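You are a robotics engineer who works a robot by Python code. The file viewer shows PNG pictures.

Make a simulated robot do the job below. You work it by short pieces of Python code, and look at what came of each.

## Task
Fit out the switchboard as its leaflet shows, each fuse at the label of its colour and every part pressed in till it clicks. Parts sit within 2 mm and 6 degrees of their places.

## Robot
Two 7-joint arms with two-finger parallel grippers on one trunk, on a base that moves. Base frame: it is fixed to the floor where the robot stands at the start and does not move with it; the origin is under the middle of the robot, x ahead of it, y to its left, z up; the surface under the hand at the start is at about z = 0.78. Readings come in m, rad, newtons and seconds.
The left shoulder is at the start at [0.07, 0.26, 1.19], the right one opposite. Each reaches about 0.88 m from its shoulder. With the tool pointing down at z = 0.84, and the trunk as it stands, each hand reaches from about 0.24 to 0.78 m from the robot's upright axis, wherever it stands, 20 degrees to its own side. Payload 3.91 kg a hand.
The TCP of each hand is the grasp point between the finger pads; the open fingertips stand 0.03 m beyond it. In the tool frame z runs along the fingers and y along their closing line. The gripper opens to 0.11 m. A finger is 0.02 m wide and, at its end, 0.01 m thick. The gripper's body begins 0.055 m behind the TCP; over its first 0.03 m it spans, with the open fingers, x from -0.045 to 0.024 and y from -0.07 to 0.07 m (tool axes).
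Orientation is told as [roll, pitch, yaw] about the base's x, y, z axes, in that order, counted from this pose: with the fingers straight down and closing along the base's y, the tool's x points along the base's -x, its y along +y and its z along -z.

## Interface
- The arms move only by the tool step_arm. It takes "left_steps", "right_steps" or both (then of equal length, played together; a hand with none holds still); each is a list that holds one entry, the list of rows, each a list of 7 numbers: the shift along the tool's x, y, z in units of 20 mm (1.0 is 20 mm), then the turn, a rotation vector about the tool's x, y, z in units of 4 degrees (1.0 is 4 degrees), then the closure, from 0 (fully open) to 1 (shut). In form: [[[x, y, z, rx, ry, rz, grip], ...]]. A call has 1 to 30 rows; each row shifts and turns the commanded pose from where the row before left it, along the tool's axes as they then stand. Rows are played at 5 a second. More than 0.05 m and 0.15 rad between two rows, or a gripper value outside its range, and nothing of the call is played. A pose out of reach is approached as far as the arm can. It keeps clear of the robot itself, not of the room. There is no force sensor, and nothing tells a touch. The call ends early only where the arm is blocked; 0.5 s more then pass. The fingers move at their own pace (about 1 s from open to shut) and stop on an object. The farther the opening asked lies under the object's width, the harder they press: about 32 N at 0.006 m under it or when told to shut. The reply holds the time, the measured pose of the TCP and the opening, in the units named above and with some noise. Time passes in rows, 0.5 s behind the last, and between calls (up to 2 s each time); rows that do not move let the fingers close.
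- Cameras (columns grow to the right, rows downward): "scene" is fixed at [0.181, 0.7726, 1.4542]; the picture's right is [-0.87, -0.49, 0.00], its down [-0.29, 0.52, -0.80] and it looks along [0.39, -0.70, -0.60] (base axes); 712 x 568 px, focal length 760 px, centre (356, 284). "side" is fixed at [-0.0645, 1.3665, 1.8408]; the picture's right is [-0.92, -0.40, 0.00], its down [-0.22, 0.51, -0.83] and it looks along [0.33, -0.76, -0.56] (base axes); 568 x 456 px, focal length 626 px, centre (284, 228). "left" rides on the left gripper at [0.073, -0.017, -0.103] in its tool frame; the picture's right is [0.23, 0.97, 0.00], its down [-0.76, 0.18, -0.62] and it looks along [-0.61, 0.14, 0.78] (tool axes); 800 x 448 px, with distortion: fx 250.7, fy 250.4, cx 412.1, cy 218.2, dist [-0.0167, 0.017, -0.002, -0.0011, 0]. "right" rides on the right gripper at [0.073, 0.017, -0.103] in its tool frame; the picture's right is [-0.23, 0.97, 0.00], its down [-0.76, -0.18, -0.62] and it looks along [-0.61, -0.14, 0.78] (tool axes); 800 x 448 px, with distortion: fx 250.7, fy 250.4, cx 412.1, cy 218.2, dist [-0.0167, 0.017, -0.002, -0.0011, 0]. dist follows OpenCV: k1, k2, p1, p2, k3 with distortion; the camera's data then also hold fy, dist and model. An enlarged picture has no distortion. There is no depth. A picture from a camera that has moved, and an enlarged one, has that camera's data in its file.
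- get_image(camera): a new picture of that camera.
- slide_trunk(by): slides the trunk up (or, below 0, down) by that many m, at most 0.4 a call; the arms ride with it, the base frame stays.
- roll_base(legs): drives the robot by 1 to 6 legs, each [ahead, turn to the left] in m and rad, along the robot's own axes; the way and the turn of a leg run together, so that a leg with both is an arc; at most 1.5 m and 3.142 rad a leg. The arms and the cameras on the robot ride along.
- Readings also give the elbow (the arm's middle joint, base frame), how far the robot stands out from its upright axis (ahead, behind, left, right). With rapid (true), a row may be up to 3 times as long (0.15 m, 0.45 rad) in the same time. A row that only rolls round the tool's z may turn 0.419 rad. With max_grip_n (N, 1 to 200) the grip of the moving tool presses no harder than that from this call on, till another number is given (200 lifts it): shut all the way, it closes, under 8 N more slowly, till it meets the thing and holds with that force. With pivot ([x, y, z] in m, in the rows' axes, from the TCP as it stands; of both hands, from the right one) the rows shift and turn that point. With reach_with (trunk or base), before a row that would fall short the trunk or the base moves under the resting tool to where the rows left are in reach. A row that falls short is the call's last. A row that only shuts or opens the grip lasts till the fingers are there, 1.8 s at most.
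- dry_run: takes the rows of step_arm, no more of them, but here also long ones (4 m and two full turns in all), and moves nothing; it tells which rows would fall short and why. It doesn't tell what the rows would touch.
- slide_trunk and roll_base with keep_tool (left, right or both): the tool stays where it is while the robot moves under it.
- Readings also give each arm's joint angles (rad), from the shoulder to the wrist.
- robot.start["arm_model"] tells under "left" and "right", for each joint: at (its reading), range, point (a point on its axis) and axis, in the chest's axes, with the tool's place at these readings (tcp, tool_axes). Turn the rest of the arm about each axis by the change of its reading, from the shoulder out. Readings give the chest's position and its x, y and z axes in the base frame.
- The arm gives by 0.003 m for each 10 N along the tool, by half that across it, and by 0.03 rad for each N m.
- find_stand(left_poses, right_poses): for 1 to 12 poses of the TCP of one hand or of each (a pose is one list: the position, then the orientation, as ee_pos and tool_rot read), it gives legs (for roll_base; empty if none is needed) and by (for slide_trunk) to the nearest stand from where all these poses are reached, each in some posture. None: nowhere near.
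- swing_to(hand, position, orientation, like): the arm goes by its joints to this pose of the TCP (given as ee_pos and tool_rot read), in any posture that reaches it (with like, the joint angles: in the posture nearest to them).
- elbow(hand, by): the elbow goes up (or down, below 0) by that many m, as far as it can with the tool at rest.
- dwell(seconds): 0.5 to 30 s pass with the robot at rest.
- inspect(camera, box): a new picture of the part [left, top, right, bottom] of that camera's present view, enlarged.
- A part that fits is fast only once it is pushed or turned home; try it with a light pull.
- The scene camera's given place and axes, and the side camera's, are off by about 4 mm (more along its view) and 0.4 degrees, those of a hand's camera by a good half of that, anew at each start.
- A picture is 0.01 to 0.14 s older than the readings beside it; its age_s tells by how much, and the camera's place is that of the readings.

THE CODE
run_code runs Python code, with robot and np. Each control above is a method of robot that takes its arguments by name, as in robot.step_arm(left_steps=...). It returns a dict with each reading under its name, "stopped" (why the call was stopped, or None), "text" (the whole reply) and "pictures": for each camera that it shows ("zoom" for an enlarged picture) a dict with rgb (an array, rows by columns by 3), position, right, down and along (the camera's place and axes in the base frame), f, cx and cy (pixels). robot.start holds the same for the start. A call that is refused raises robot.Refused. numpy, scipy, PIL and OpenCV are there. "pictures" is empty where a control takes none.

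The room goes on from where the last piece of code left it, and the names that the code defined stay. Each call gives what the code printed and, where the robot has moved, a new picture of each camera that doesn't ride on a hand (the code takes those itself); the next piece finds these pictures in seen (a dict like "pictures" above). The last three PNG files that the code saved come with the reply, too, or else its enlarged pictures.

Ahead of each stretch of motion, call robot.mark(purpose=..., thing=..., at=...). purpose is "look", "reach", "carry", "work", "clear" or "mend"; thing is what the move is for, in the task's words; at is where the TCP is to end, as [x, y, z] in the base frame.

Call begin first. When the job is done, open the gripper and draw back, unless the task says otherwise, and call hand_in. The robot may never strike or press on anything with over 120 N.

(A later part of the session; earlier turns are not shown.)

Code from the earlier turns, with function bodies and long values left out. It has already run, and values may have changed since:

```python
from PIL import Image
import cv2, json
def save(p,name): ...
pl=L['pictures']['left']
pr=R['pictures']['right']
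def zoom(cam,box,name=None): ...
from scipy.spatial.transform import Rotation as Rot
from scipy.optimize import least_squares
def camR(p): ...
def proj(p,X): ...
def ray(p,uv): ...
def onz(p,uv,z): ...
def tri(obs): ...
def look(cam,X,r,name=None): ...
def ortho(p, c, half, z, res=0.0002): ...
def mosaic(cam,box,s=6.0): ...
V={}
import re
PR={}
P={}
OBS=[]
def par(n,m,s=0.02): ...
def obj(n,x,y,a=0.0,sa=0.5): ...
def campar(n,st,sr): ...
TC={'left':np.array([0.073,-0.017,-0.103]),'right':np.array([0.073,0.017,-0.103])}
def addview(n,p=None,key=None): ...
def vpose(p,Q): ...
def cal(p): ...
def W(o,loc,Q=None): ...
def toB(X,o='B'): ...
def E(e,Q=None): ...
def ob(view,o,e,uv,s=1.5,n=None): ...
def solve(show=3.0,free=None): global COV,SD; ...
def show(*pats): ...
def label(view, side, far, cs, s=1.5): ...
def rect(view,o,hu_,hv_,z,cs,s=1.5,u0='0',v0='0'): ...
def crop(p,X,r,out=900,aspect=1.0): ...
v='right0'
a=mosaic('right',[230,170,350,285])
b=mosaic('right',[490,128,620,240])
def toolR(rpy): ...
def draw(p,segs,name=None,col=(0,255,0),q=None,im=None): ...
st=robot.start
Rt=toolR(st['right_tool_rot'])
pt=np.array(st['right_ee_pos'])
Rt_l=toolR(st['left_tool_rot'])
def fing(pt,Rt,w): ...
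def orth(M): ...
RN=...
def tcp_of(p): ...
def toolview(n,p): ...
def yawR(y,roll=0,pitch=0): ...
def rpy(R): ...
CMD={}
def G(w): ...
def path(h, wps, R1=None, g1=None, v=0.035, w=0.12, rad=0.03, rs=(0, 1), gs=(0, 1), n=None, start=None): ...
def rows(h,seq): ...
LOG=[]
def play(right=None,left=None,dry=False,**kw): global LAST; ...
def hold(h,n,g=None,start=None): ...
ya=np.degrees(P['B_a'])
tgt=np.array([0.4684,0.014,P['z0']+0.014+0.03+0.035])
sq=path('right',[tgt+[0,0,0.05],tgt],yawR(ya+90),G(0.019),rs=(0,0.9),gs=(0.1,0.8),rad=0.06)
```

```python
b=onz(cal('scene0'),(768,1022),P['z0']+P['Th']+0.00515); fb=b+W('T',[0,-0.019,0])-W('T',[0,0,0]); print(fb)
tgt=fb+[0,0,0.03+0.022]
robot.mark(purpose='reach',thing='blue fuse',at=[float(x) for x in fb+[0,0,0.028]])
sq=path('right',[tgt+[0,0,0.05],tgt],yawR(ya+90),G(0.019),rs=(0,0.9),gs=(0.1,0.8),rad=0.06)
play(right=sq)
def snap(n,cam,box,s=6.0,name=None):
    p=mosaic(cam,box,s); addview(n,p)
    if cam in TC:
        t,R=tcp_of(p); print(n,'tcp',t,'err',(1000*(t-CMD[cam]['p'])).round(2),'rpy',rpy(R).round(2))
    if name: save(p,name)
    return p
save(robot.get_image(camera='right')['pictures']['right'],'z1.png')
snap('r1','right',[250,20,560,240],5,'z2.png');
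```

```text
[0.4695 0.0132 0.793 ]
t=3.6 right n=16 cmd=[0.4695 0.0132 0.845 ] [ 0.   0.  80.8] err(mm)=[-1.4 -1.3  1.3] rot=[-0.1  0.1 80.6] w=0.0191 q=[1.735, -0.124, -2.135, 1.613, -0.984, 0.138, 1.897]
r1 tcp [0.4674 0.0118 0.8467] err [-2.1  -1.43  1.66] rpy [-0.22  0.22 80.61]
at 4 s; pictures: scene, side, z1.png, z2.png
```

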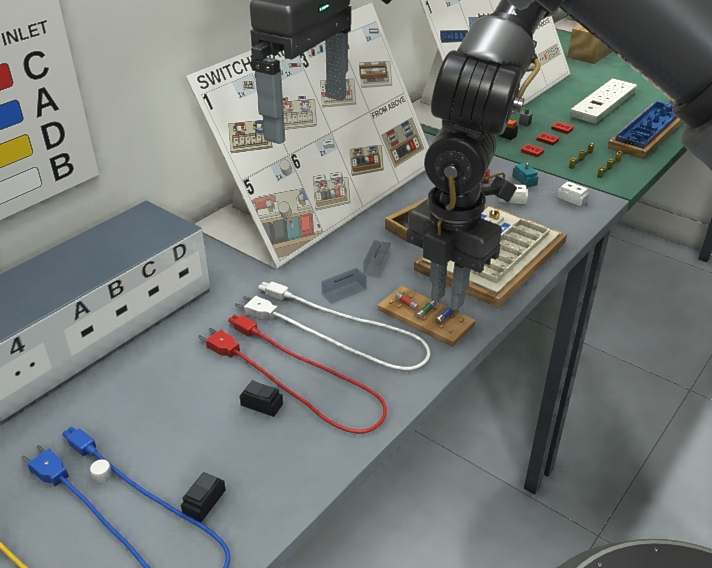

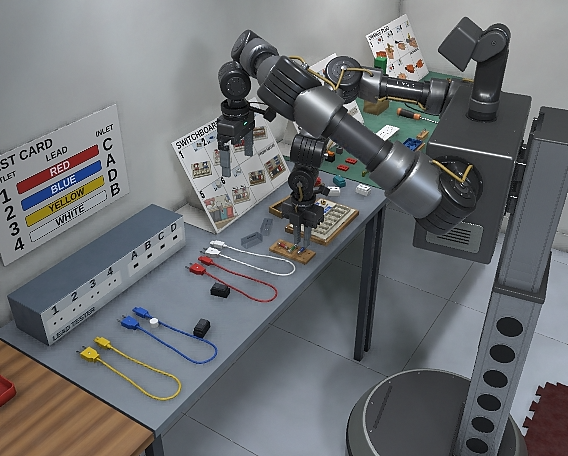

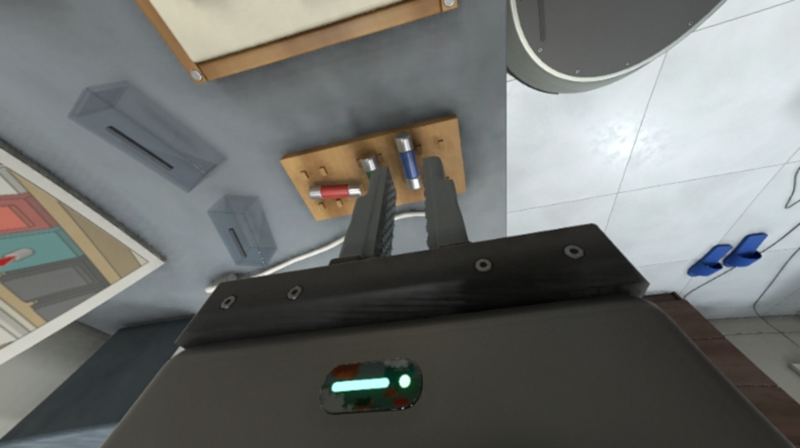

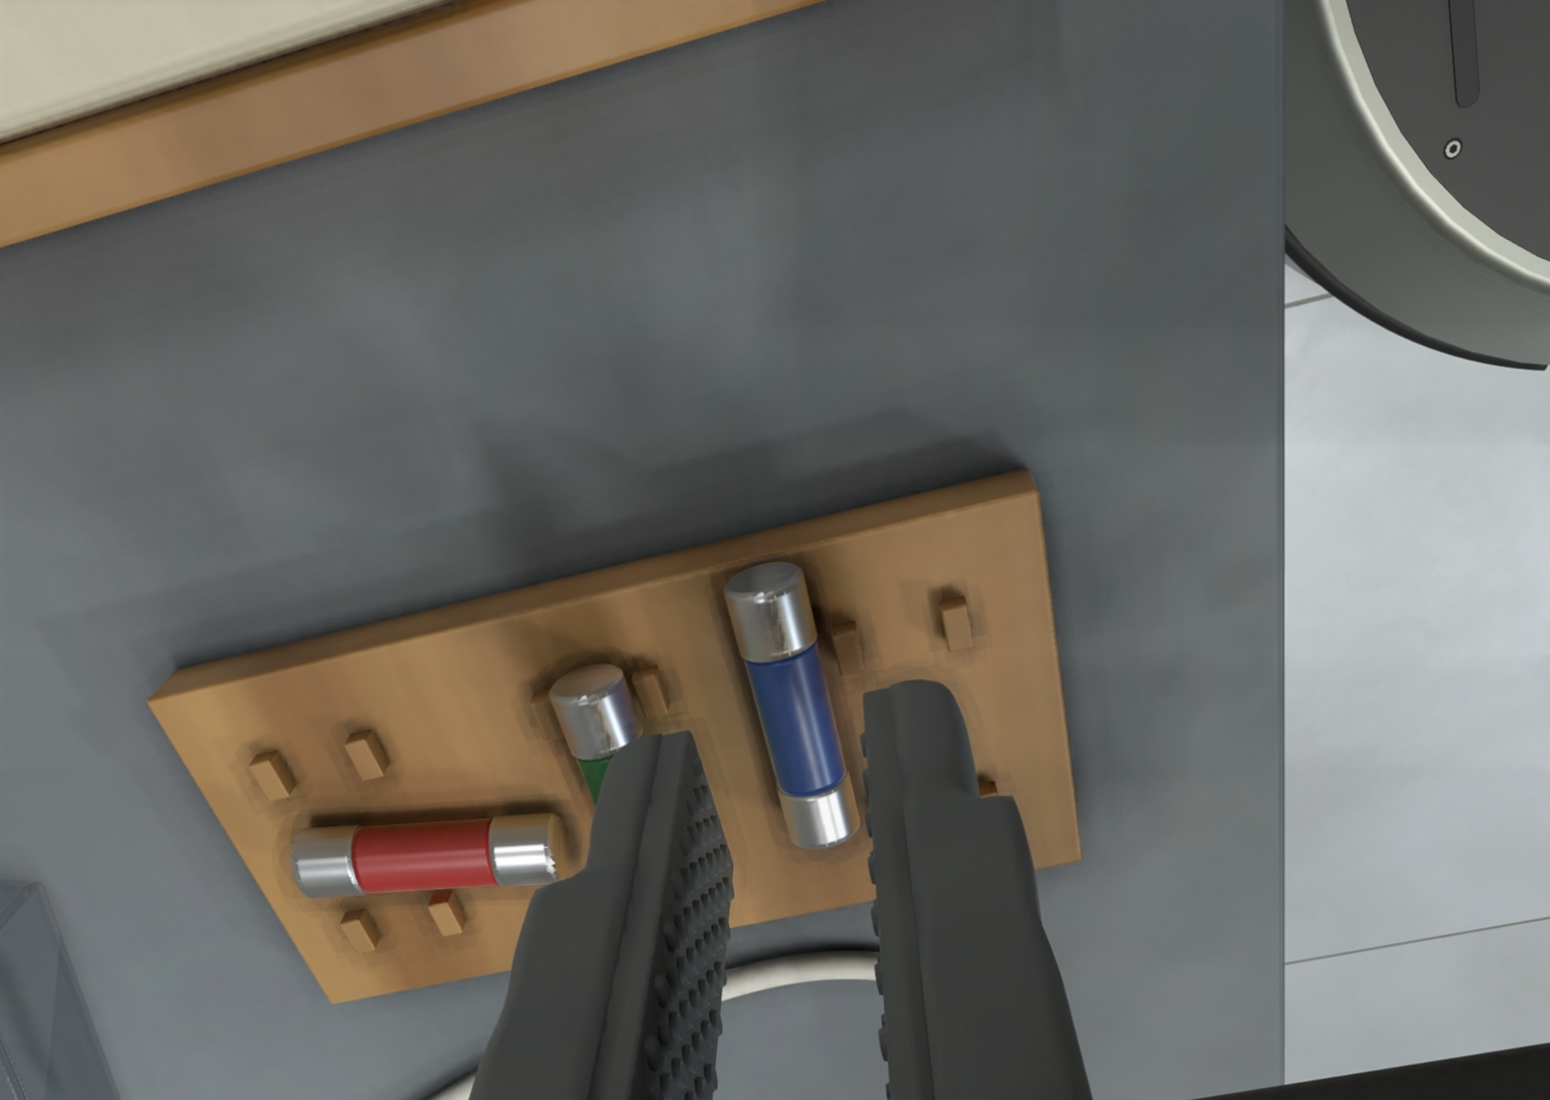

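```python
rect('r1','T','Tu','Tv','z0+Th',[(332,1003),(148,702),(1037,490),(1081,860)],2); rect('r1','T','Tu','Tv','z0',[None,(177,668),(1028,469),None],2)
toolview('r1_t','r1'); par('w1',0.00955,0.0001)
ob('r1_t','W','rox+fw,roy-w1+0.055-fo,roz+fz',(690,731),3); ob('r1_t','W','rox+fw,roy+w1-0.055+fo,roz+fz',(864,692),3)
snap('r2','right',[170,0,490,235],5,'z1.png');
```

```text
r2 tcp [0.4674 0.0118 0.8467] err [-2.1  -1.43  1.66] rpy [-0.22  0.22 80.61]
at 4 s; pictures: z1.png
```

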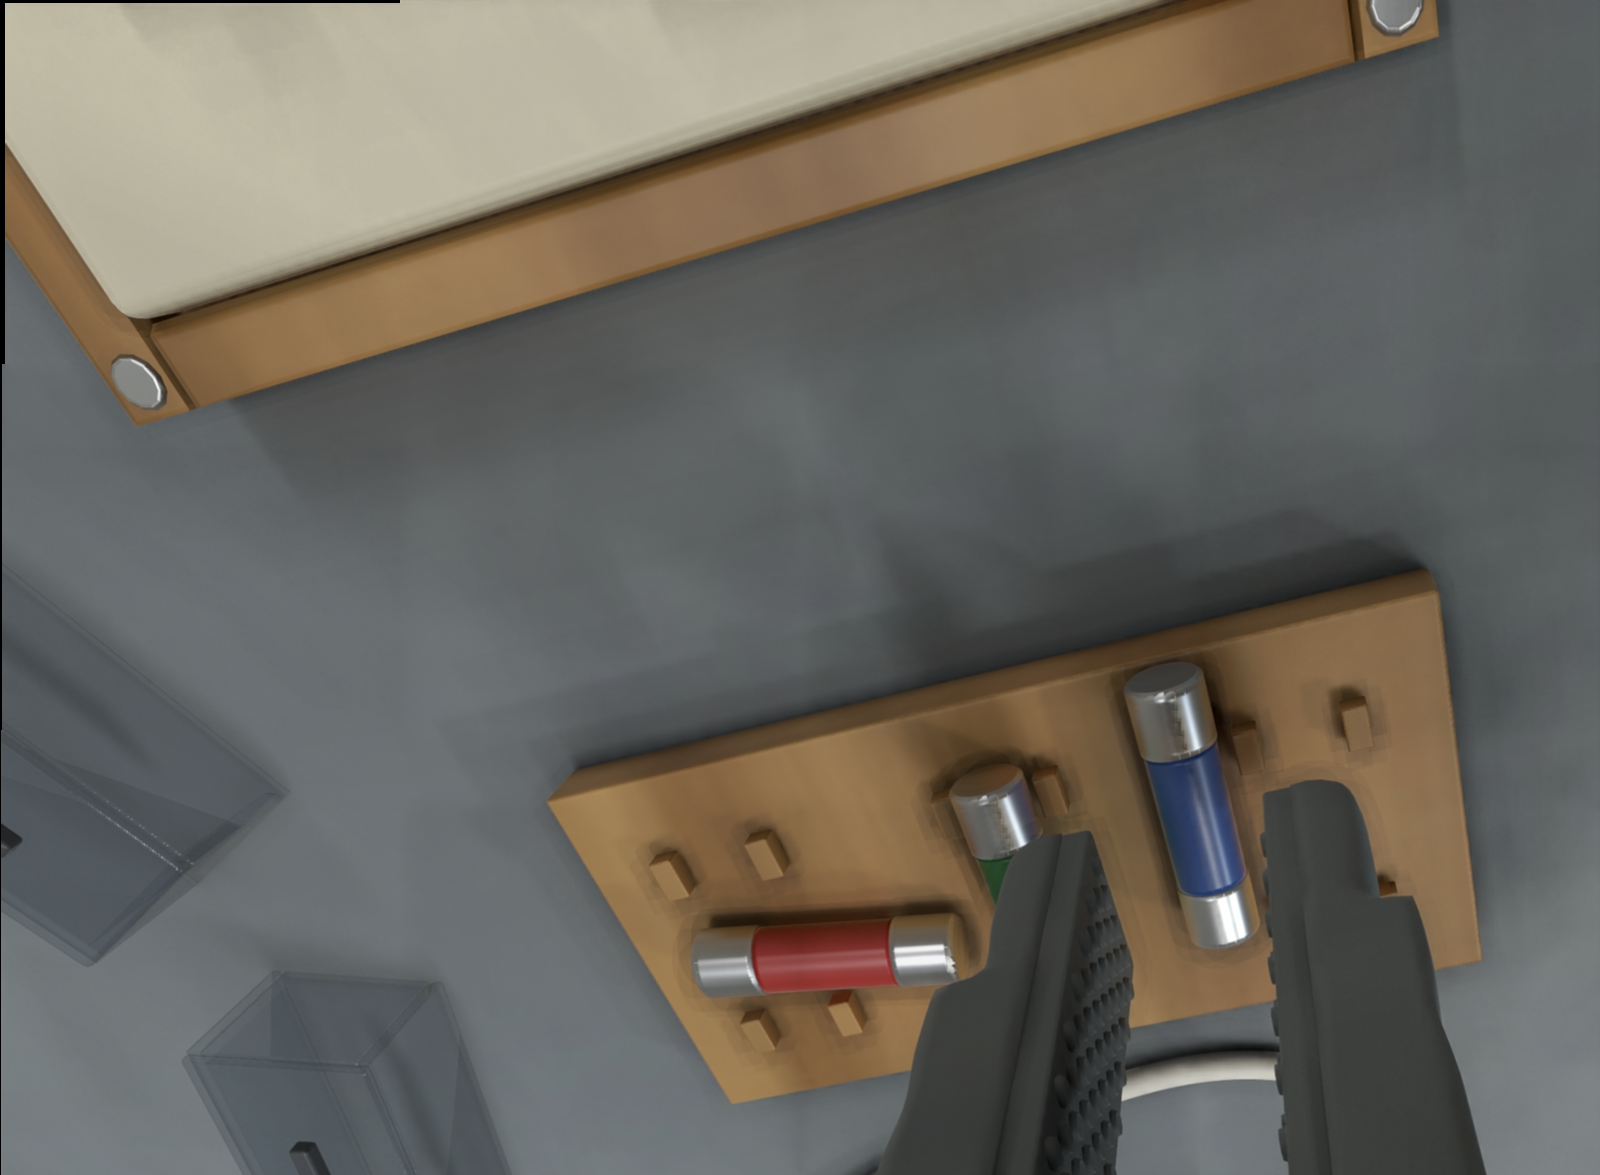

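```python
V['r2']['key']='r1'
rect('r2','B','su','sv','zs',[(138,381),None,None,(1396,7)],2,u0='su0')
par('gh',0.0025); par('gu',0.007); par('gv',0.0135); par('gp',0.04)
# peg top centres / model
obj('FB',fb[0],fb[1],ya); obj('FR',0.528,0.0155,ya-95); par('fl',0.019,0.001); par('fr',0.00515,0.0002); par('fc',0.01,0.002)
def cyl(o,z,r=None):
    r=r or P['fr']; t=np.linspace(0,2*np.pi,40)
    return [W(o,np.stack([r*np.cos(t),np.full(40,s),z+r*np.sin(t)],1)) for s in(-P['fl'],-P['fc'],P['fc'],P['fl'])]
ob('r1','FB','0,-fl,z0+Th+fr',(765,580),2); ob('scene0','FB','0,fl,z0+Th+fr',(768,1022),1.5)
ob('scene0','FR','0,-fl,z0+Th+fr',(637,946),2)
solve(5); show('right_.*','r1_.*','right0_.*','f[wzolr]','ro.','z.','[BT]_.','T.','F[BR]_.')
zc=P['z0']+P['Th']+P['fr']
c1=crop('r1',W('FB',[0,0,zc]),0.025,800); c2=crop('scene0',W('FB',[0,0,zc]),0.025,800)
Image.fromarray(np.hstack([draw(c,cyl('FB',zc)) for c in(c1,c2)])).save('z1.png')
cs=[crop(k,W('FR',[0,0,zc]),0.025,640) for k in('r1','scene0','right0')]
Image.fromarray(np.hstack([draw(c,cyl('FR',zc)) for c in cs])).save('z2.png')
```

```text
{'left0': 1.7, 'r1': 2.3, 'r1_t': 4.1, 'r2': 2.6, 'r_h': 5.3, 'rfA_t': 1.6, 'rfB_t': 1.3, 'right0': 1.3, 'sc_h': 5.3, 'scene0': 2.6, 'scene0b': 2.4, 'side0': 1.3}
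right_t0=1.45(0.37); right_r0=0.06(0.10); right_t1=0.97(0.46); right_r1=0.05(0.09); right_t2=-0.07(0.54); right_r2=-0.22(0.06); right0_t0=-0.13(0.28); right0_r0=-0.01(0.05); right0_t1=-0.14(0.28); right0_r1=0.03(0.05); right0_t2=0.24(0.28); right0_r2=-0.04(0.05); z0=779.87(0.86); B_x=445.03(0.43); B_y=-161.62(0.35); B_a=-9.22(0.08); zb=799.41(0.83); zs=795.64(0.84); zt=808.60(0.86); T_x=496.11(0.42); T_y=17.47(0.48); T_a=-9.06(0.11); Tu=61.99(0.18); Tv=27.96(0.12); Th=8.90(0.23); fw=9.64(0.11); fz=29.63(0.29); fo=55.29(0.16); rox=-0.11(0.27); roy=-0.27(0.26); roz=-0.17(0.29); r1_t0=0.13(0.28); r1_r0=0.02(0.06); r1_t1=0.26(0.28); r1_r1=0.00(0.06); r1_t2=-0.05(0.28); r1_r2=0.03(0.05); FB_x=468.97(0.45); FB_y=13.07(0.55); FB_a=-10.95(0.83); FR_x=527.30(2.30); FR_y=16.13(8.62); FR_a=-104.25(28.20); fl=17.99(0.31); fr=5.18(0.20)
at 4 s; pictures: z1.png, z2.png
```

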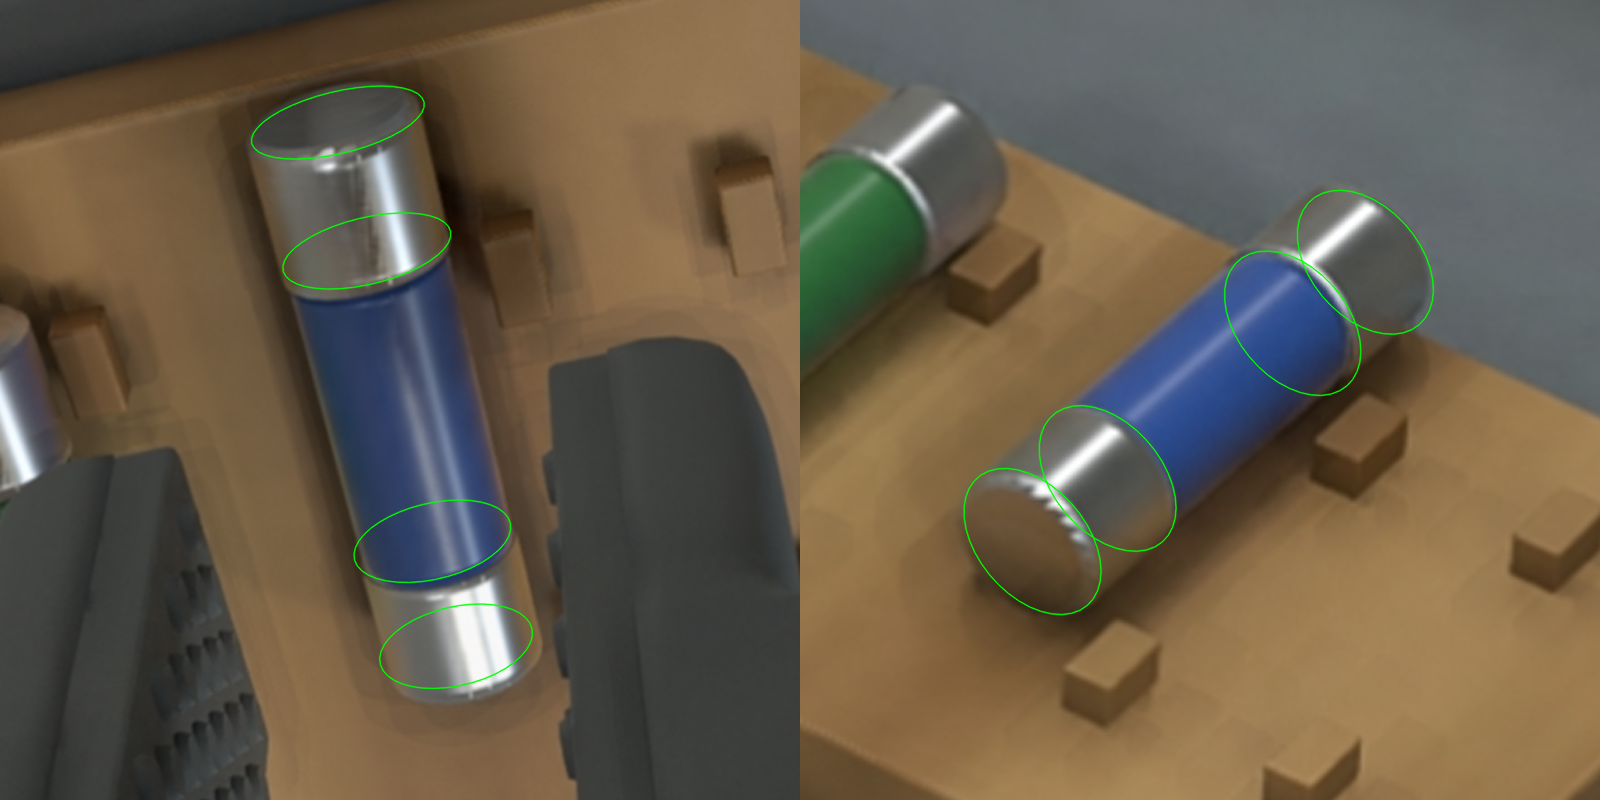

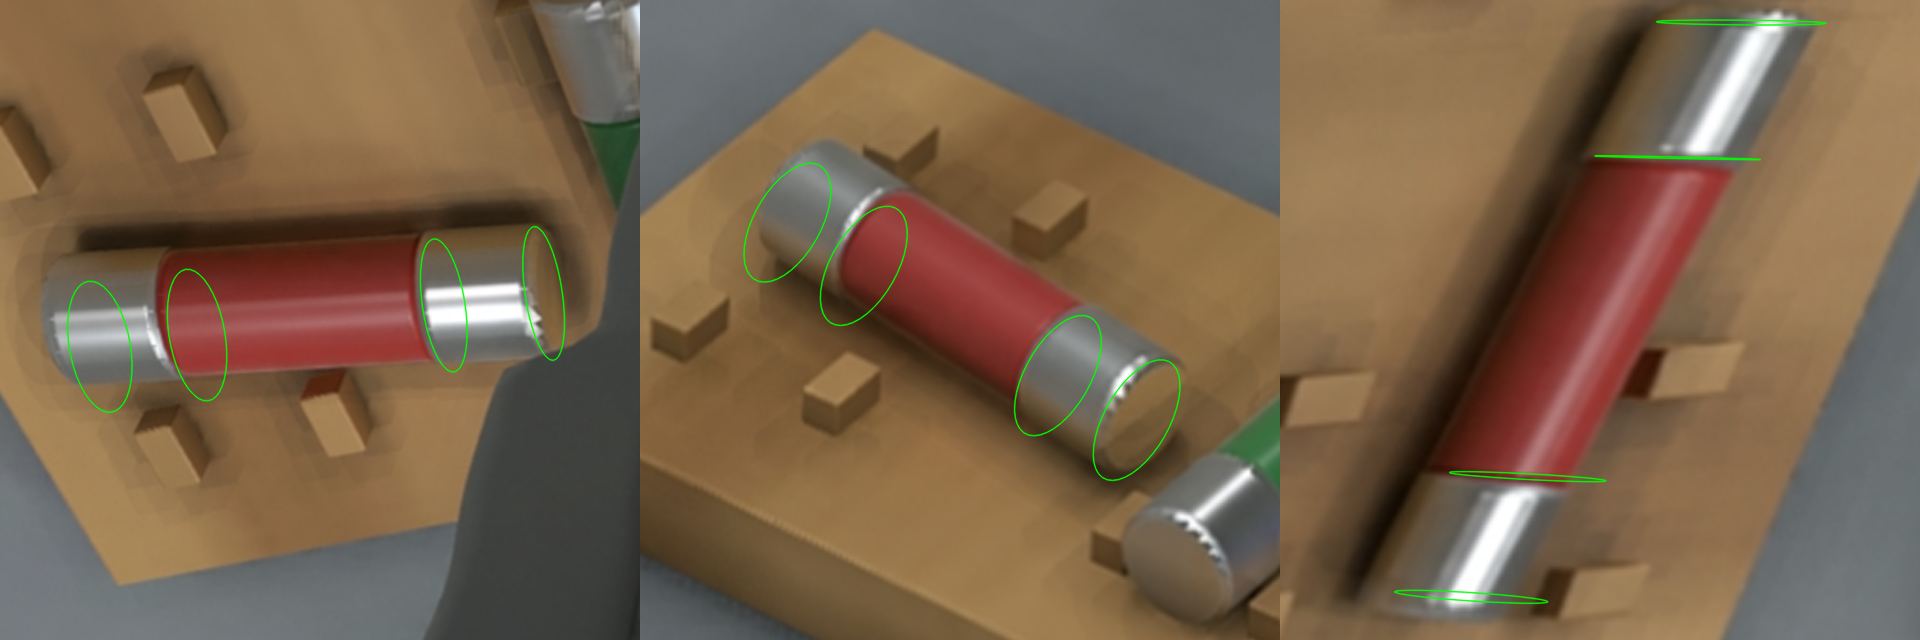

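```python
def cmask(im,col):
    f=cv2.GaussianBlur(im.astype(np.float32),(0,0),1.0); r,g,b=f[...,0],f[...,1],f[...,2]
    if col=='blue': return (b-r)/(b+r+10)>0.13
    if col=='red': return ((r-g)/(r+g+10)>0.27)&((g-b)/(r+10)<0.1)
def contour(p,col):
    m=cmask(p['rgb'],col).astype(np.uint8); m=cv2.morphologyEx(m,cv2.MORPH_CLOSE,np.ones((25,25),np.uint8))
    cs,_=cv2.findContours(m,cv2.RETR_EXTERNAL,cv2.CHAIN_APPROX_NONE); return max(cs,key=cv2.contourArea)[:,0,:].astype(float)[::6]
def rays(q,uv):
    d=np.c_[(uv-[q['cx'],q['cy']])/q['f'],np.ones(len(uv))]@camR(q).T; return np.array(q['position']),d/np.linalg.norm(d,axis=1)[:,None]
def fuse_res(o,d,c,ax,r,fc):
    w=o-c; dp=d-np.outer(d@ax,ax); wp=w-(w@ax)*ax; a=(dp*dp).sum(1); t0=-(dp@wp)/a; dist=np.linalg.norm(wp+t0[:,None]*dp,axis=1)
    t=t0-np.sqrt(np.maximum(r*r-dist**2,0)/a); vv=(w+t[:,None]*d)@ax
    return np.maximum(dist-r,np.abs(vv)-fc)
def fitfuse(o,col,views,z):
    cs=[crop(k,W(o,[0,0,z]),0.018,600) for k in views]; rs=[rays(cal(c),contour(c,col)) for c in cs]
    def f(x): return np.concatenate([fuse_res(oo,d,np.array([x[0],x[1],z]),np.array([-np.sin(x[2]),np.cos(x[2]),0]),x[3],x[4]) for oo,d in rs])*1000
    s=least_squares(f,[P[o+'_x'],P[o+'_y'],P[o+'_a'],0.005,0.01],loss='cauchy',f_scale=0.15,x_scale=[1e-3,1e-3,.05,1e-3,1e-3]); x=s.x
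    print(o,views,(x[[0,1,3,4]]*1000).round(2),np.degrees(x[2]).round(2),np.median(np.abs(s.fun)).round(3)); return x
for vs in (['r1'],['scene0'],['r1','scene0']): xb=fitfuse('FB','blue',vs,zc)
for vs in (['r1'],['scene0'],['right0'],['r1','scene0','right0']): xr=fitfuse('FR','red',vs,zc)
addview('c1',c1,'r1'); addview('c2',c2,'scene0')
print('peg',toB(tri([(cal('c1'),(735,277)),(cal('c2'),(712,540))])[0],'T')-[0,0,P['z0']+P['Th']], toB(tri([(cal('c1'),(501,328)),(cal('c2'),(512,447))])[0],'T')-[0,0,P['z0']+P['Th']], toB(np.r_[xb[:2],0],'T'), toB(np.r_[xr[:2],0],'T'))
```

```text
FB ['r1'] [469.15  14.11   4.36   9.99] -9.64 0.04
FB ['scene0'] [469.39  12.54   4.44   9.94] -10.03 0.052
FB ['r1', 'scene0'] [469.24  13.42   4.6    9.5 ] -9.75 0.339
FR ['r1'] [528.15  15.28   3.93  10.  ] -108.41 0.057
FR ['scene0'] [528.02  12.94   4.04   9.72] -107.66 0.049
FR ['right0'] [527.61  15.7    3.62   9.92] -108.11 0.041
FR ['r1', 'scene0', 'right0'] [527.8   15.46   3.82   9.73] -108.12 0.211
peg [-0.0478 -0.011   0.0034] [-0.0331 -0.011   0.0033] [-0.0259 -0.0082  0.    ] [0.0316 0.003  0.    ]
at 4 s; pictures: none, as the robot has not moved
```

```python
def fuse_res(o,d,c,ax,r,fc):
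    w=o-c; dp=d-np.outer(d@ax,ax); wp=w-(w@ax)*ax; a=(dp*dp).sum(1); t0=-(dp@wp)/a; dist=np.linalg.norm(wp+t0[:,None]*dp,axis=1)
    t=t0-np.sqrt(np.maximum(0.005**2-dist**2,0)/a); vv=(w+t[:,None]*d)@ax
    return np.maximum(dist-r,np.abs(vv)-fc)
for vs in (['scene0'],['r1']): xb=fitfuse('FB','blue',vs,zc)
def truetcp(v):
    p=V[v] if isinstance(v,str) else v; c=p['cam']; Q=dict(P)
    for i in range(3): Q[f'{c}_t{i}']=0.; Q[f'{c}_r{i}']=0.
    o,R=vpose(p,Q); Rt=R@RN[c].T; h=c[0]
    return o-Rt@TC[c]+Rt@np.array([P[h+'ox'],P[h+'oy'],P[h+'oz']]),Rt
def tip(v):
    t,R=truetcp(v); return t+R[:,2]*P['fz'],R
tp,Rr=tip('r1'); want=np.array([xb[0],xb[1],P['z0']+P['Th']+0.0039]); print(tp,want)
d=want-tp; Rc=yawR(np.degrees(xb[2])+90)@Rr.T@CMD['right']['R']; d-= (yawR(np.degrees(xb[2])+90)[:,2]-Rr[:,2])*0.03
sq=path('right',[CMD['right']['p']+d*[1,1,0.3],CMD['right']['p']+d],Rc,v=0.008)
play(right=sq)
snap('r3','right',[290,60,530,230],6,'z1.png'); print(tip('r3')[0]-want)
```

```text
FB ['scene0'] [469.48  13.12   4.43   9.91] -9.96 0.045
FB ['r1'] [469.09  13.77   4.36   9.95] -9.65 0.035
[0.4679 0.012  0.8172] [0.4691 0.0138 0.7927]
t=4.8 right n=4 cmd=[0.4708 0.0149 0.8205] [ 0.2 -0.2 80.5] err(mm)=[-0.1 -0.9  3.9] rot=[ 0.  -0.3 80.5] w=0.0192 q=[1.686, -0.134, -2.155, 1.564, -0.967, 0.117, 1.866]
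r3 tcp [0.4717 0.0136 0.8238] err [ 0.93 -1.26  3.32] rpy [-0.05 -0.02 80.49]
[ 0.0029 -0.0001  0.0017]
at 5 s; pictures: scene, side, z1.png
```

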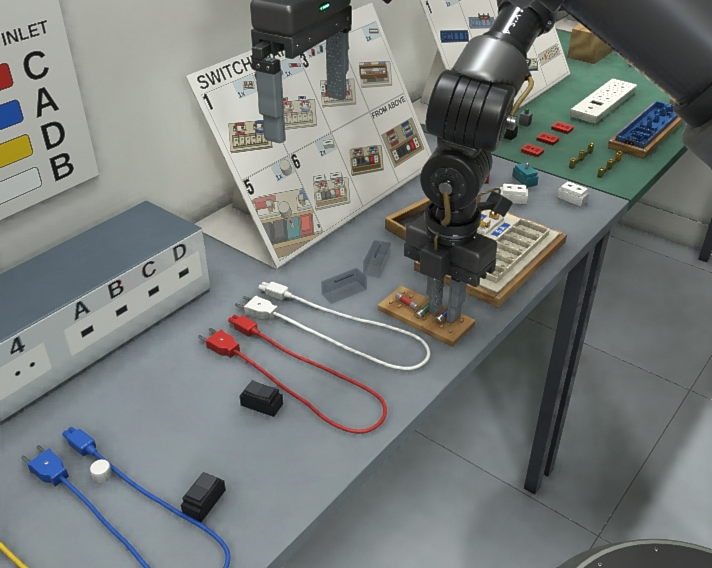

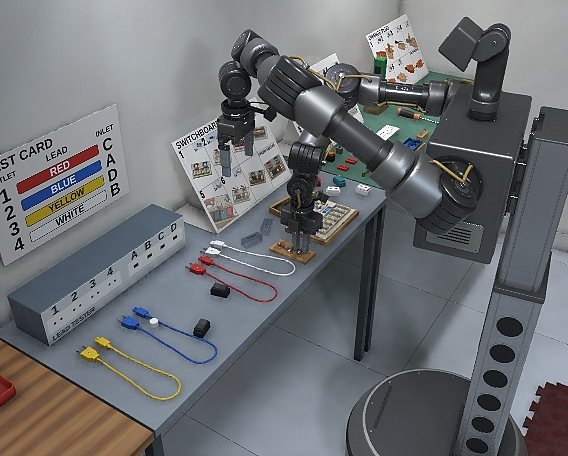

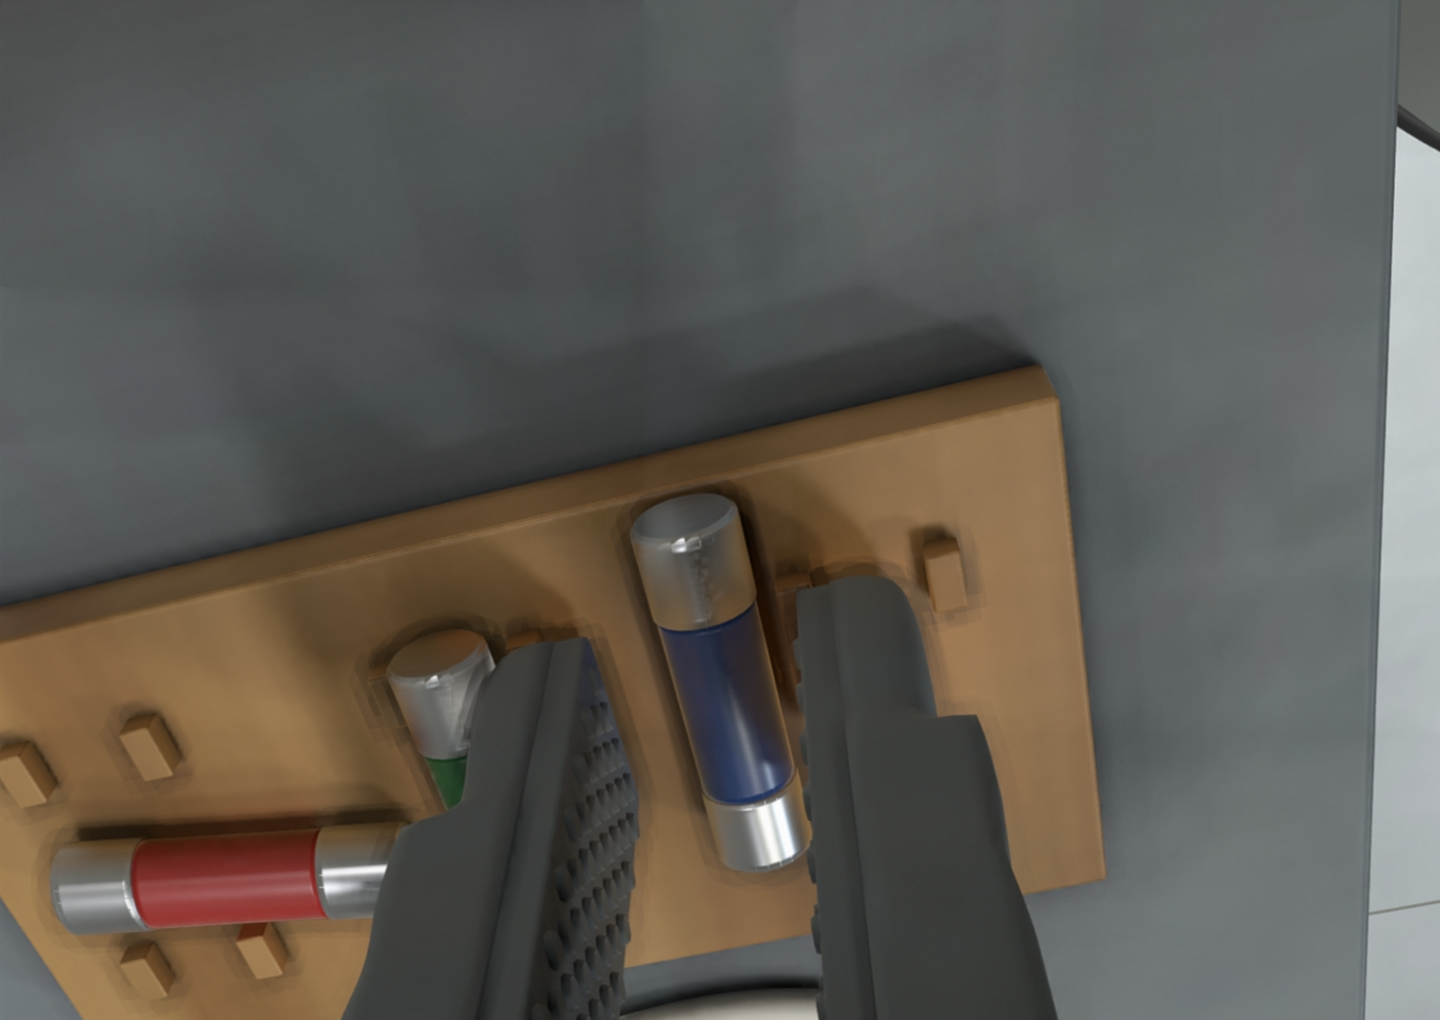

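```python
r=robot.dwell(seconds=0.6); print(r['text'])
def where(h):
    p=robot.get_image(camera=h)['pictures'][h]; p['cam']=h; t,R=tcp_of(p); print(h,'tcp',t,'err',(1000*(t-CMD[h]['p'])).round(2),'rpy',rpy(R).round(2),'cmd',rpy(CMD[h]['R']).round(2)); return p
p=where('right'); print(tip(p)[0]-want); where('left');
```

```text
clock: 5.4
left_ee_pos: [0.592, 0.1438, 1.1354]
left_tool_rot: [0.0, 0.0, -0.001]
left_grip_width: 0.1099
left_joint angles: [2.155, 0.152, -2.016, 1.239, -1.457, 0.654, 2.564]
left_elbow: [0.3917, 0.2879, 1.3881]
right_ee_pos: [0.4707, 0.014, 0.8244]
right_tool_rot: [0.0, -0.004, 1.405]
right_grip_width: 0.0192
right_joint angles: [1.686, -0.134, -2.155, 1.566, -0.969, 0.117, 1.868]
right_elbow: [0.4389, -0.184, 1.2172]
trunk travel left (down, up): [-0.7, 0.24]
robot x, y, heading: [0.0008, 0.0011, -0.002]
stands out: [0.645, 0.284, 0.37, 0.324]
chest position: [0.0003, 0.0004, 1.1915]
chest axes: [[1.0, -0.0001, 0.0002], [0.0001, 1.0, 0.0001], [-0.0002, -0.0001, 1.0]]
right tcp [0.4717 0.0136 0.8238] err [ 0.91 -1.25  3.25] rpy [-0.04  0.03 80.49] cmd [ 0.21 -0.2  80.51]
[ 0.0029 -0.0001  0.0016]
left tcp [0.5922 0.1453 1.1365] err [-0.18 -0.1  -0.09] rpy [ 0.01 -0.04  0.01] cmd [0. 0. 0.]
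at 5 s; pictures: scene, side
```

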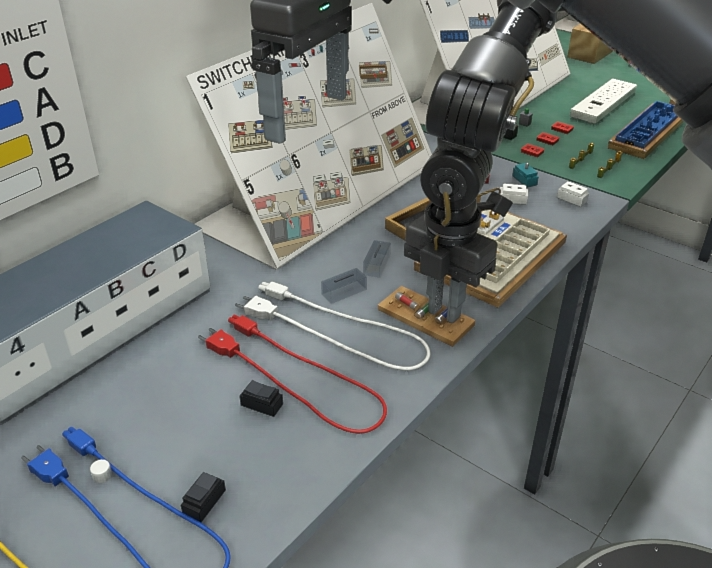

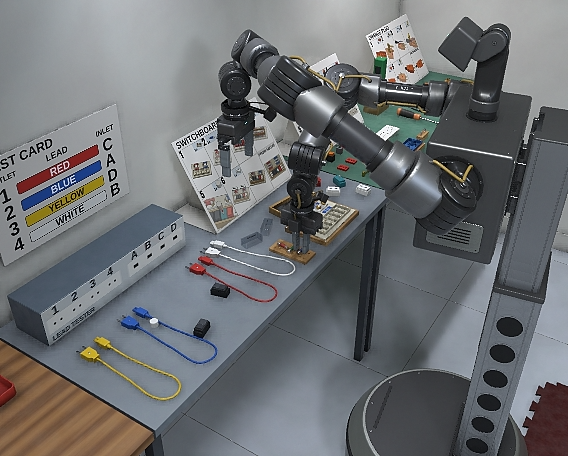

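```python
rect('r3','T','Tu','Tv','z0+Th',[None,None,(1058,400),(1106,877)],2); rect('r3','T','Tu','Tv','z0',[None,None,(1041,364),None],2)
for e,uvs in {'gu-gp-2*gu,-gv,z0+Th+gh':{'r1':(957,626),'r3':(945,583)},'gp+gu,-gv,z0+Th+gh':{'r1':(268,779),'r3':(19,783)},'gp-gu,-gv,z0+Th+gh':{'r1':(364,759),'r3':(147,754)},'gp+gu,gv,z0+Th+gh':{'r1':(356,935),'r3':(142,978)},'gp-gu,gv,z0+Th+gh':{'r1':(444,917),'r3':(260,957)}}.items():
    for v,uv in uvs.items(): ob(v,'T',e,uv,2)
for e,uv in {'-gp-gu,-gv':(913,1017),'-gp+gu,-gv':(858,991),'-gp-gu,gv':(846,1083),'-gp+gu,gv':(789,1054),'gp-gu,gv':(537,933),'gp+gu,gv':(486,909),'gp-gu,-gv':(608,873)}.items(): ob('scene0','T',e+',z0+Th+gh',uv,2)
OBS[:]=[o for o in OBS if o['o'] not in('FB','FR')]
fbs={k:P[k] for k in P if k[:2] in('FB','FR')}
solve(4); P.update(fbs); show('r[13]_.*','g.','z0','Th','right_.*')
zc=P['z0']+P['Th']+P['fr']
xb=fitfuse('FB','blue',['r3'],zc); fitfuse('FB','blue',['r1'],zc)
print(toB(tip('r3')[0],'T')-[0,0,P['z0']+P['Th']],toB(np.r_[xb[:2],zc],'T')-[0,0,P['z0']+P['Th']])
snap('s3','scene',[385,265,500,350],6,'z1.png');
```

```text
{'left0': 1.7, 'r1': 2.3, 'r1_t': 4.1, 'r2': 2.6, 'r3': 1.8, 'r_h': 5.4, 'rfA_t': 1.5, 'rfB_t': 1.4, 'right0': 1.3, 'sc_h': 5.3, 'scene0': 2.5, 'scene0b': 2.4, 'side0': 1.3}
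  out scene0 S1 0+(1)*(mu),0+(1)*(mv),z0+mh [1136.  273.] [ 4.2 -8.5]
right_t0=1.73(0.36); right_r0=-0.04(0.10); right_t1=0.72(0.45); right_r1=0.00(0.08); right_t2=-0.06(0.53); right_r2=-0.21(0.06); z0=779.51(0.80); Th=8.98(0.22); r1_t0=0.82(0.22); r1_r0=0.02(0.06); r1_t1=0.25(0.22); r1_r1=-0.02(0.06); r1_t2=-0.12(0.24); r1_r2=0.03(0.05); gh=3.61(0.21); gu=7.39(0.08); gv=14.01(0.09); gp=42.11(0.15); r3_t0=-0.81(0.22); r3_r0=0.01(0.06); r3_t1=-0.02(0.22); r3_r1=0.01(0.06); r3_t2=0.09(0.24); r3_r2=0.01(0.05)
FB ['r3'] [469.75  13.93   3.38   9.88] -11.73 0.255
FB ['r1'] [469.75  13.99   4.37   9.97] -9.68 0.037
[-0.0249 -0.0078  0.006 ] [-0.0263 -0.0079  0.0051]
at 5 s; pictures: z1.png
```

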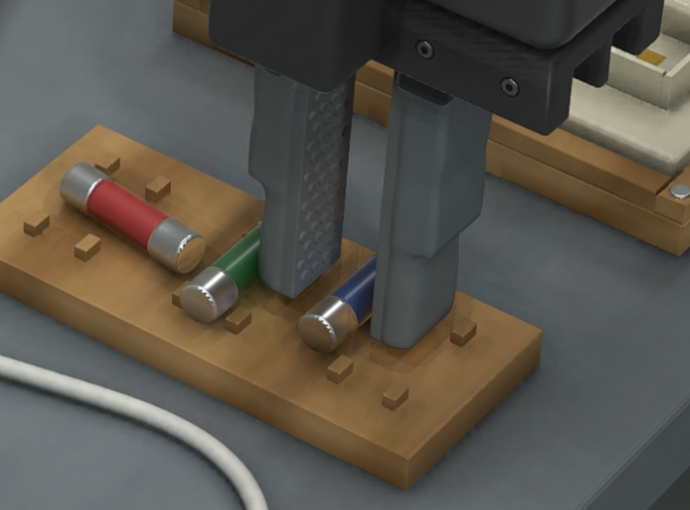

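```python
def patch(q,X,h,res):
    n=int(h/res); g=np.arange(-n,n+1)*res; A,B=np.meshgrid(g,g,indexing='ij')
    uv=proj(q,np.stack([X[0]+A.ravel(),X[1]+B.ravel(),np.full(A.size,X[2])],1)).astype(np.float32); H,Wd=q['rgb'].shape[:2]
    if uv.min()<2 or uv[:,0].max()>Wd-3 or uv[:,1].max()>H-3: return None
    return cv2.remap(q['rgb'],uv[:,0].reshape(A.shape),uv[:,1].reshape(A.shape),cv2.INTER_LINEAR).astype(np.float32)
def track(v,feats,search=0.003,thr=0.85,res=0.00007,s=1.0,verbose=True):
    q=cal(v); got=[]
    for o,e,ref,h in feats:
        X=W(o,E(e)); qr=cal(ref); t=patch(qr,X,h,res); im=patch(q,X,h+search,res)
        if t is None or im is None: continue
        m=cv2.matchTemplate(cv2.GaussianBlur(im,(0,0),1.5),cv2.GaussianBlur(t,(0,0),1.5),cv2.TM_CCOEFF_NORMED); i,j=np.unravel_index(m.argmax(),m.shape)
        if m[i,j]<thr or min(i,j)==0 or i==m.shape[0]-1 or j==m.shape[1]-1: continue
        di=0.5*(m[i-1,j]-m[i+1,j])/(m[i-1,j]-2*m[i,j]+m[i+1,j]); dj=0.5*(m[i,j-1]-m[i,j+1])/(m[i,j-1]-2*m[i,j]+m[i,j+1])
        d=np.array([i+di-(m.shape[0]-1)/2,j+dj-(m.shape[1]-1)/2,0])*res; got.append((o,e,proj(q,X+d)[0],d,m[i,j]))
    if got:
        med=np.median([g[3] for g in got],0); got=[g for g in got if np.linalg.norm(g[3]-med)<0.0009]
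    OBS[:]=[o for o in OBS if not(o['v']==v and o.get('auto'))]
    for o,e,uv,d,m in got: ob(v,o,e,uv,s); OBS[-1]['auto']=True
    if verbose: print(v,'tracked',len(got),'of',len(feats),'shift',(1000*np.mean([g[3] for g in got],0)).round(2) if got else None,'sd',(1000*np.std([g[3] for g in got],0)).round(2) if got else None)
    return got
def locate(v):
    # fit only this view's own pose error to its observations
    p=V[v]; k=p['key']; ns=[f'{k}_{a}{i}' for a in 'tr' for i in range(3)]; os_=[o for o in OBS if V[o['v']].get('key')==k]
    X=np.array([W(o['o'],E(o['e'])) for o in os_])
    def f(x):
        Q=dict(P); Q.update(zip(ns,x)); o,R=vpose(p,Q); r=[]
        for Xi,ob_ in zip(X,os_):
            c=(Xi-o)@R; pv=V[ob_['v']]; d=pv['f']*c[:2]/c[2]+[pv['cx'],pv['cy']]-ob_['uv']
            r+=list(d/ob_['s']) if ob_['n'] is None else [d@ob_['n']/ob_['s']]
        return np.r_[r,x/np.array([PR[n][1] for n in ns])]
    s=least_squares(f,[P[n] for n in ns],loss='soft_l1',f_scale=2,x_scale=1e-3); P.update(zip(ns,map(float,s.x)))
    print(v,'pose fix',(s.x*1000).round(2),'rms',np.sqrt((s.fun[:-6]**2).mean()).round(2) if len(os_) else None)
for k in list(PR):
    if re.fullmatch(r'(right0|left0|r\d+)_t\d',k): PR[k]=(0,0.0006)
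def addview(n,p=None,key=None):
    if p is not None: V[n]=p
    p=V[n]; p['key']=key or n
    if p['cam'] in TC and p['key']+'_t0' not in P: campar(p['key'],0.0006,0.001)
TF=[('T',e+',z0+Th+gh','r3',0.0035) for e in('-gp-gu,-gv','gp-gu,-gv','gp+gu,gv','gp-gu,gv','gp+gu,-gv')]+[('T','-Tu,-Tv,z0+Th','r3',0.003),('T','-Tu,Tv,z0+Th','r3',0.002)]
want=np.array([0.46975,0.01399,P['z0']+P['Th']+0.0038]); d=want-tip('r3')[0]; print(d)
play(right=path('right',[CMD['right']['p']+d],g1=G(0.0145),n=2))
snap('r4','right',[290,60,530,230],6,'z1.png'); track('r4',TF); locate('r4'); print(1000*(tip('r4')[0]-want))
```

```text
[-0.0013  0.0002 -0.0022]
t=6.2 right n=2 cmd=[0.4694 0.0151 0.8183] [ 0.2 -0.2 80.5] err(mm)=[-1.  -1.   4.5] rot=[ 0.1  0.  80.6] w=0.0143 q=[1.684, -0.138, -2.154, 1.569, -0.972, 0.115, 1.873]
r4 tcp [0.4684 0.0147 0.8245] err [-1.05 -0.39  6.19] rpy [ 0.06  0.12 80.58]
r4 tracked 5 of 7 shift [0.   0.94 0.  ] sd [0.19 0.13 0.  ]
r4 pose fix [ 0.16 -0.61 -0.61 -0.21 -0.09  0.08] rms 0.23
[-1.072   0.2067  2.1771]
at 6 s; pictures: scene, side, z1.png
```

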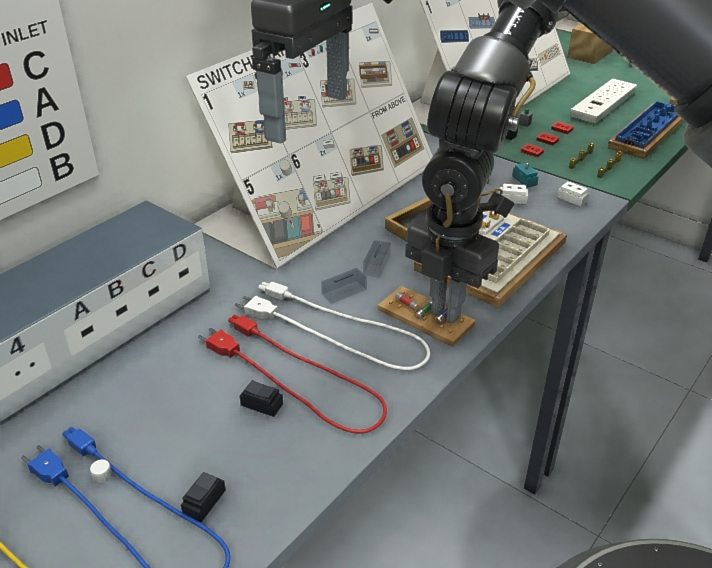

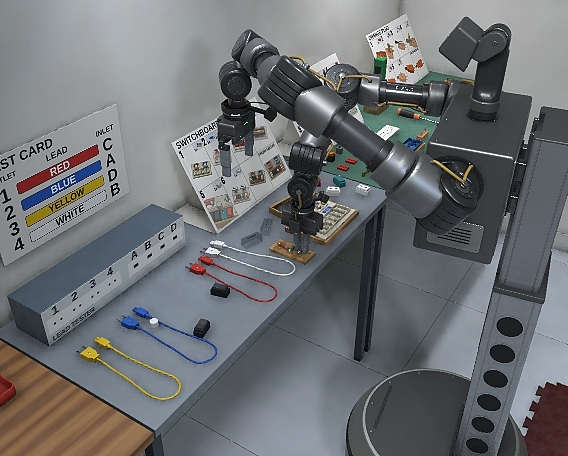

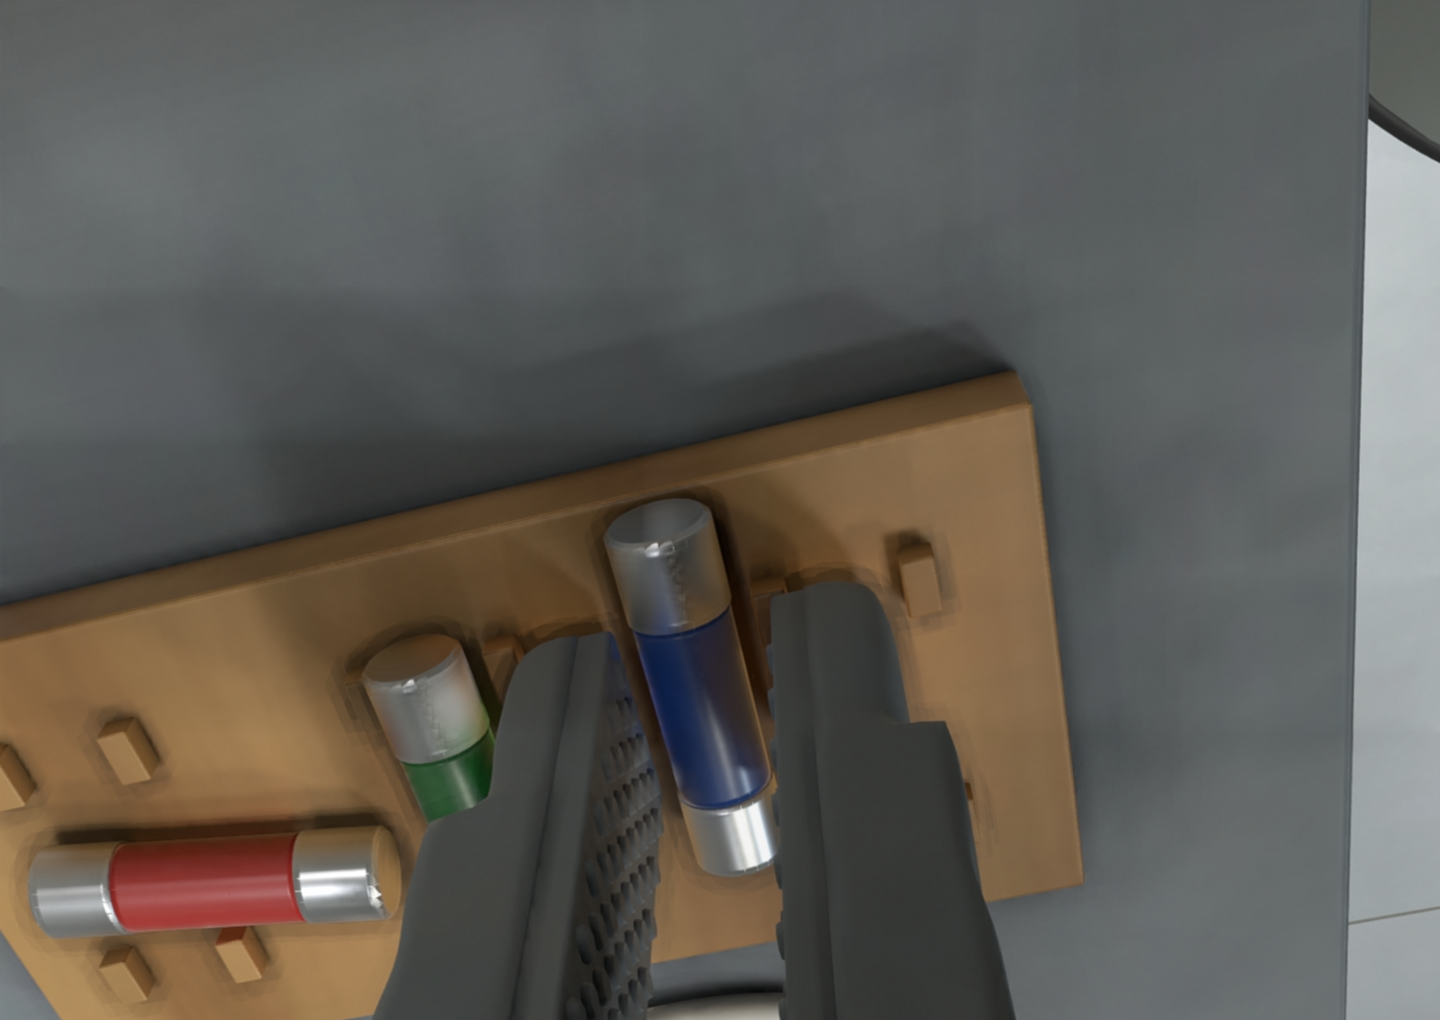

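```python
def fingers(v,w,dz=0):
    t,R=truetcp(v); out=[]
    for s in(1,-1):
        z=P['fz']+dz; y=s*(w/2+P['fo']-0.055); a=P['fw']
        out.append(t+np.array([[-a,y,z-.03],[-a,y,z],[a,y,z],[a,y,z-.03]])@R.T); out.append(t+np.array([[-a,y,z],[-a,s*(w/2+.01),z],[a,s*(w/2+.01),z],[a,y,z]])@R.T)
    return out
def box(o,c,hu_,hv_,za,zb_):
    r=lambda z:[[c[0]+a*hu_,c[1]+b*hv_,z] for a,b in[(1,1),(1,-1),(-1,-1),(-1,1),(1,1)]]
    return [W(o,r(za)),W(o,r(zb_))]+[W(o,[r(za)[i],r(zb_)[i]]) for i in range(4)]
zT=P['z0']+P['Th']
pegs=sum([box('T',(g+a*P['gu'],b*P['gv']),0.0015,0.003,zT,zT+P['gh']) for g in(-P['gp'],0) for a in(1,-1) for b in(1,-1)],[])
c=crop('s3',tip('r3')[0],0.03,900); im=draw(c,fingers('r3',0.0192)); im=draw(c,pegs,col=(255,0,255),im=im)
c=crop('r3',tip('r3')[0],0.03,900); im2=draw(c,fingers('r3',0.0192)); im2=draw(c,pegs,col=(255,0,255),im=im2)
Image.fromarray(np.hstack([im,im2])).save('z1.png')
toolview('r3_t','r3'); toolview('r4_t','r4'); par('w3',0.0096,0.00008); par('w4',0.00715,0.00008); PR['fo']=(0.0553,0.001)
ob('r3_t','W','rox+fw,roy-w3+0.055-fo,roz+fz',(586,637),2); ob('r3_t','W','rox+fw,roy+w3-0.055+fo,roz+fz',(796,590),2); ob('r3_t','W','rox-fw,roy-w3+0.055-fo,roz+fz',(640,800),3)
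ob('r4_t','W','rox+fw,roy-w4+0.055-fo,roz+fz',(612,631),2); ob('r4_t','W','rox+fw,roy+w4-0.055+fo,roz+fz',(770,597),2); ob('r4_t','W','rox-fw,roy-w4+0.055-fo,roz+fz',(663,793),3)
solve(4); P.update(fbs); show('r[134]_t.','g.','z0','Th','right_.*','f[owz]','ro.')
for v in('r3','r4'): print(toB(tip(v)[0],'T')-[0,0,P['z0']+P['Th']])
```

```text
{'left0': 1.7, 'r1': 2.2, 'r1_t': 1.4, 'r2': 2.6, 'r3': 1.7, 'r3_t': 1.5, 'r4': 0.2, 'r4_t': 1.2, 'r_h': 5.4, 'rfA_t': 1.4, 'rfB_t': 1.8, 'right0': 1.3, 'sc_h': 5.3, 'scene0': 2.5, 'scene0b': 2.4, 'side0': 1.3}
  out scene0 S1 0+(1)*(mu),0+(1)*(mv),z0+mh [1136.  273.] [ 4.2 -8.5]
right_t0=1.92(0.36); right_r0=-0.03(0.10); right_t1=0.88(0.44); right_r1=-0.03(0.08); right_t2=-1.19(0.51); right_r2=-0.20(0.06); z0=780.69(0.81); Th=8.99(0.21); fw=9.73(0.09); fz=29.73(0.29); fo=55.80(0.11); rox=-0.20(0.27); roy=-0.12(0.27); roz=-0.07(0.29); r1_t0=0.85(0.33); r1_t1=0.74(0.33); r1_t2=-0.09(0.37); gh=3.59(0.17); gu=7.39(0.08); gv=14.01(0.07); gp=42.11(0.14); r3_t0=-0.99(0.33); r3_t1=0.35(0.33); r3_t2=0.38(0.37); r4_t0=0.06(0.33); r4_t1=-0.20(0.33); r4_t2=-0.39(0.36)
[-0.0248 -0.0073  0.0049]
[-0.0272 -0.0072  0.0048]
at 6 s; pictures: z1.png
```

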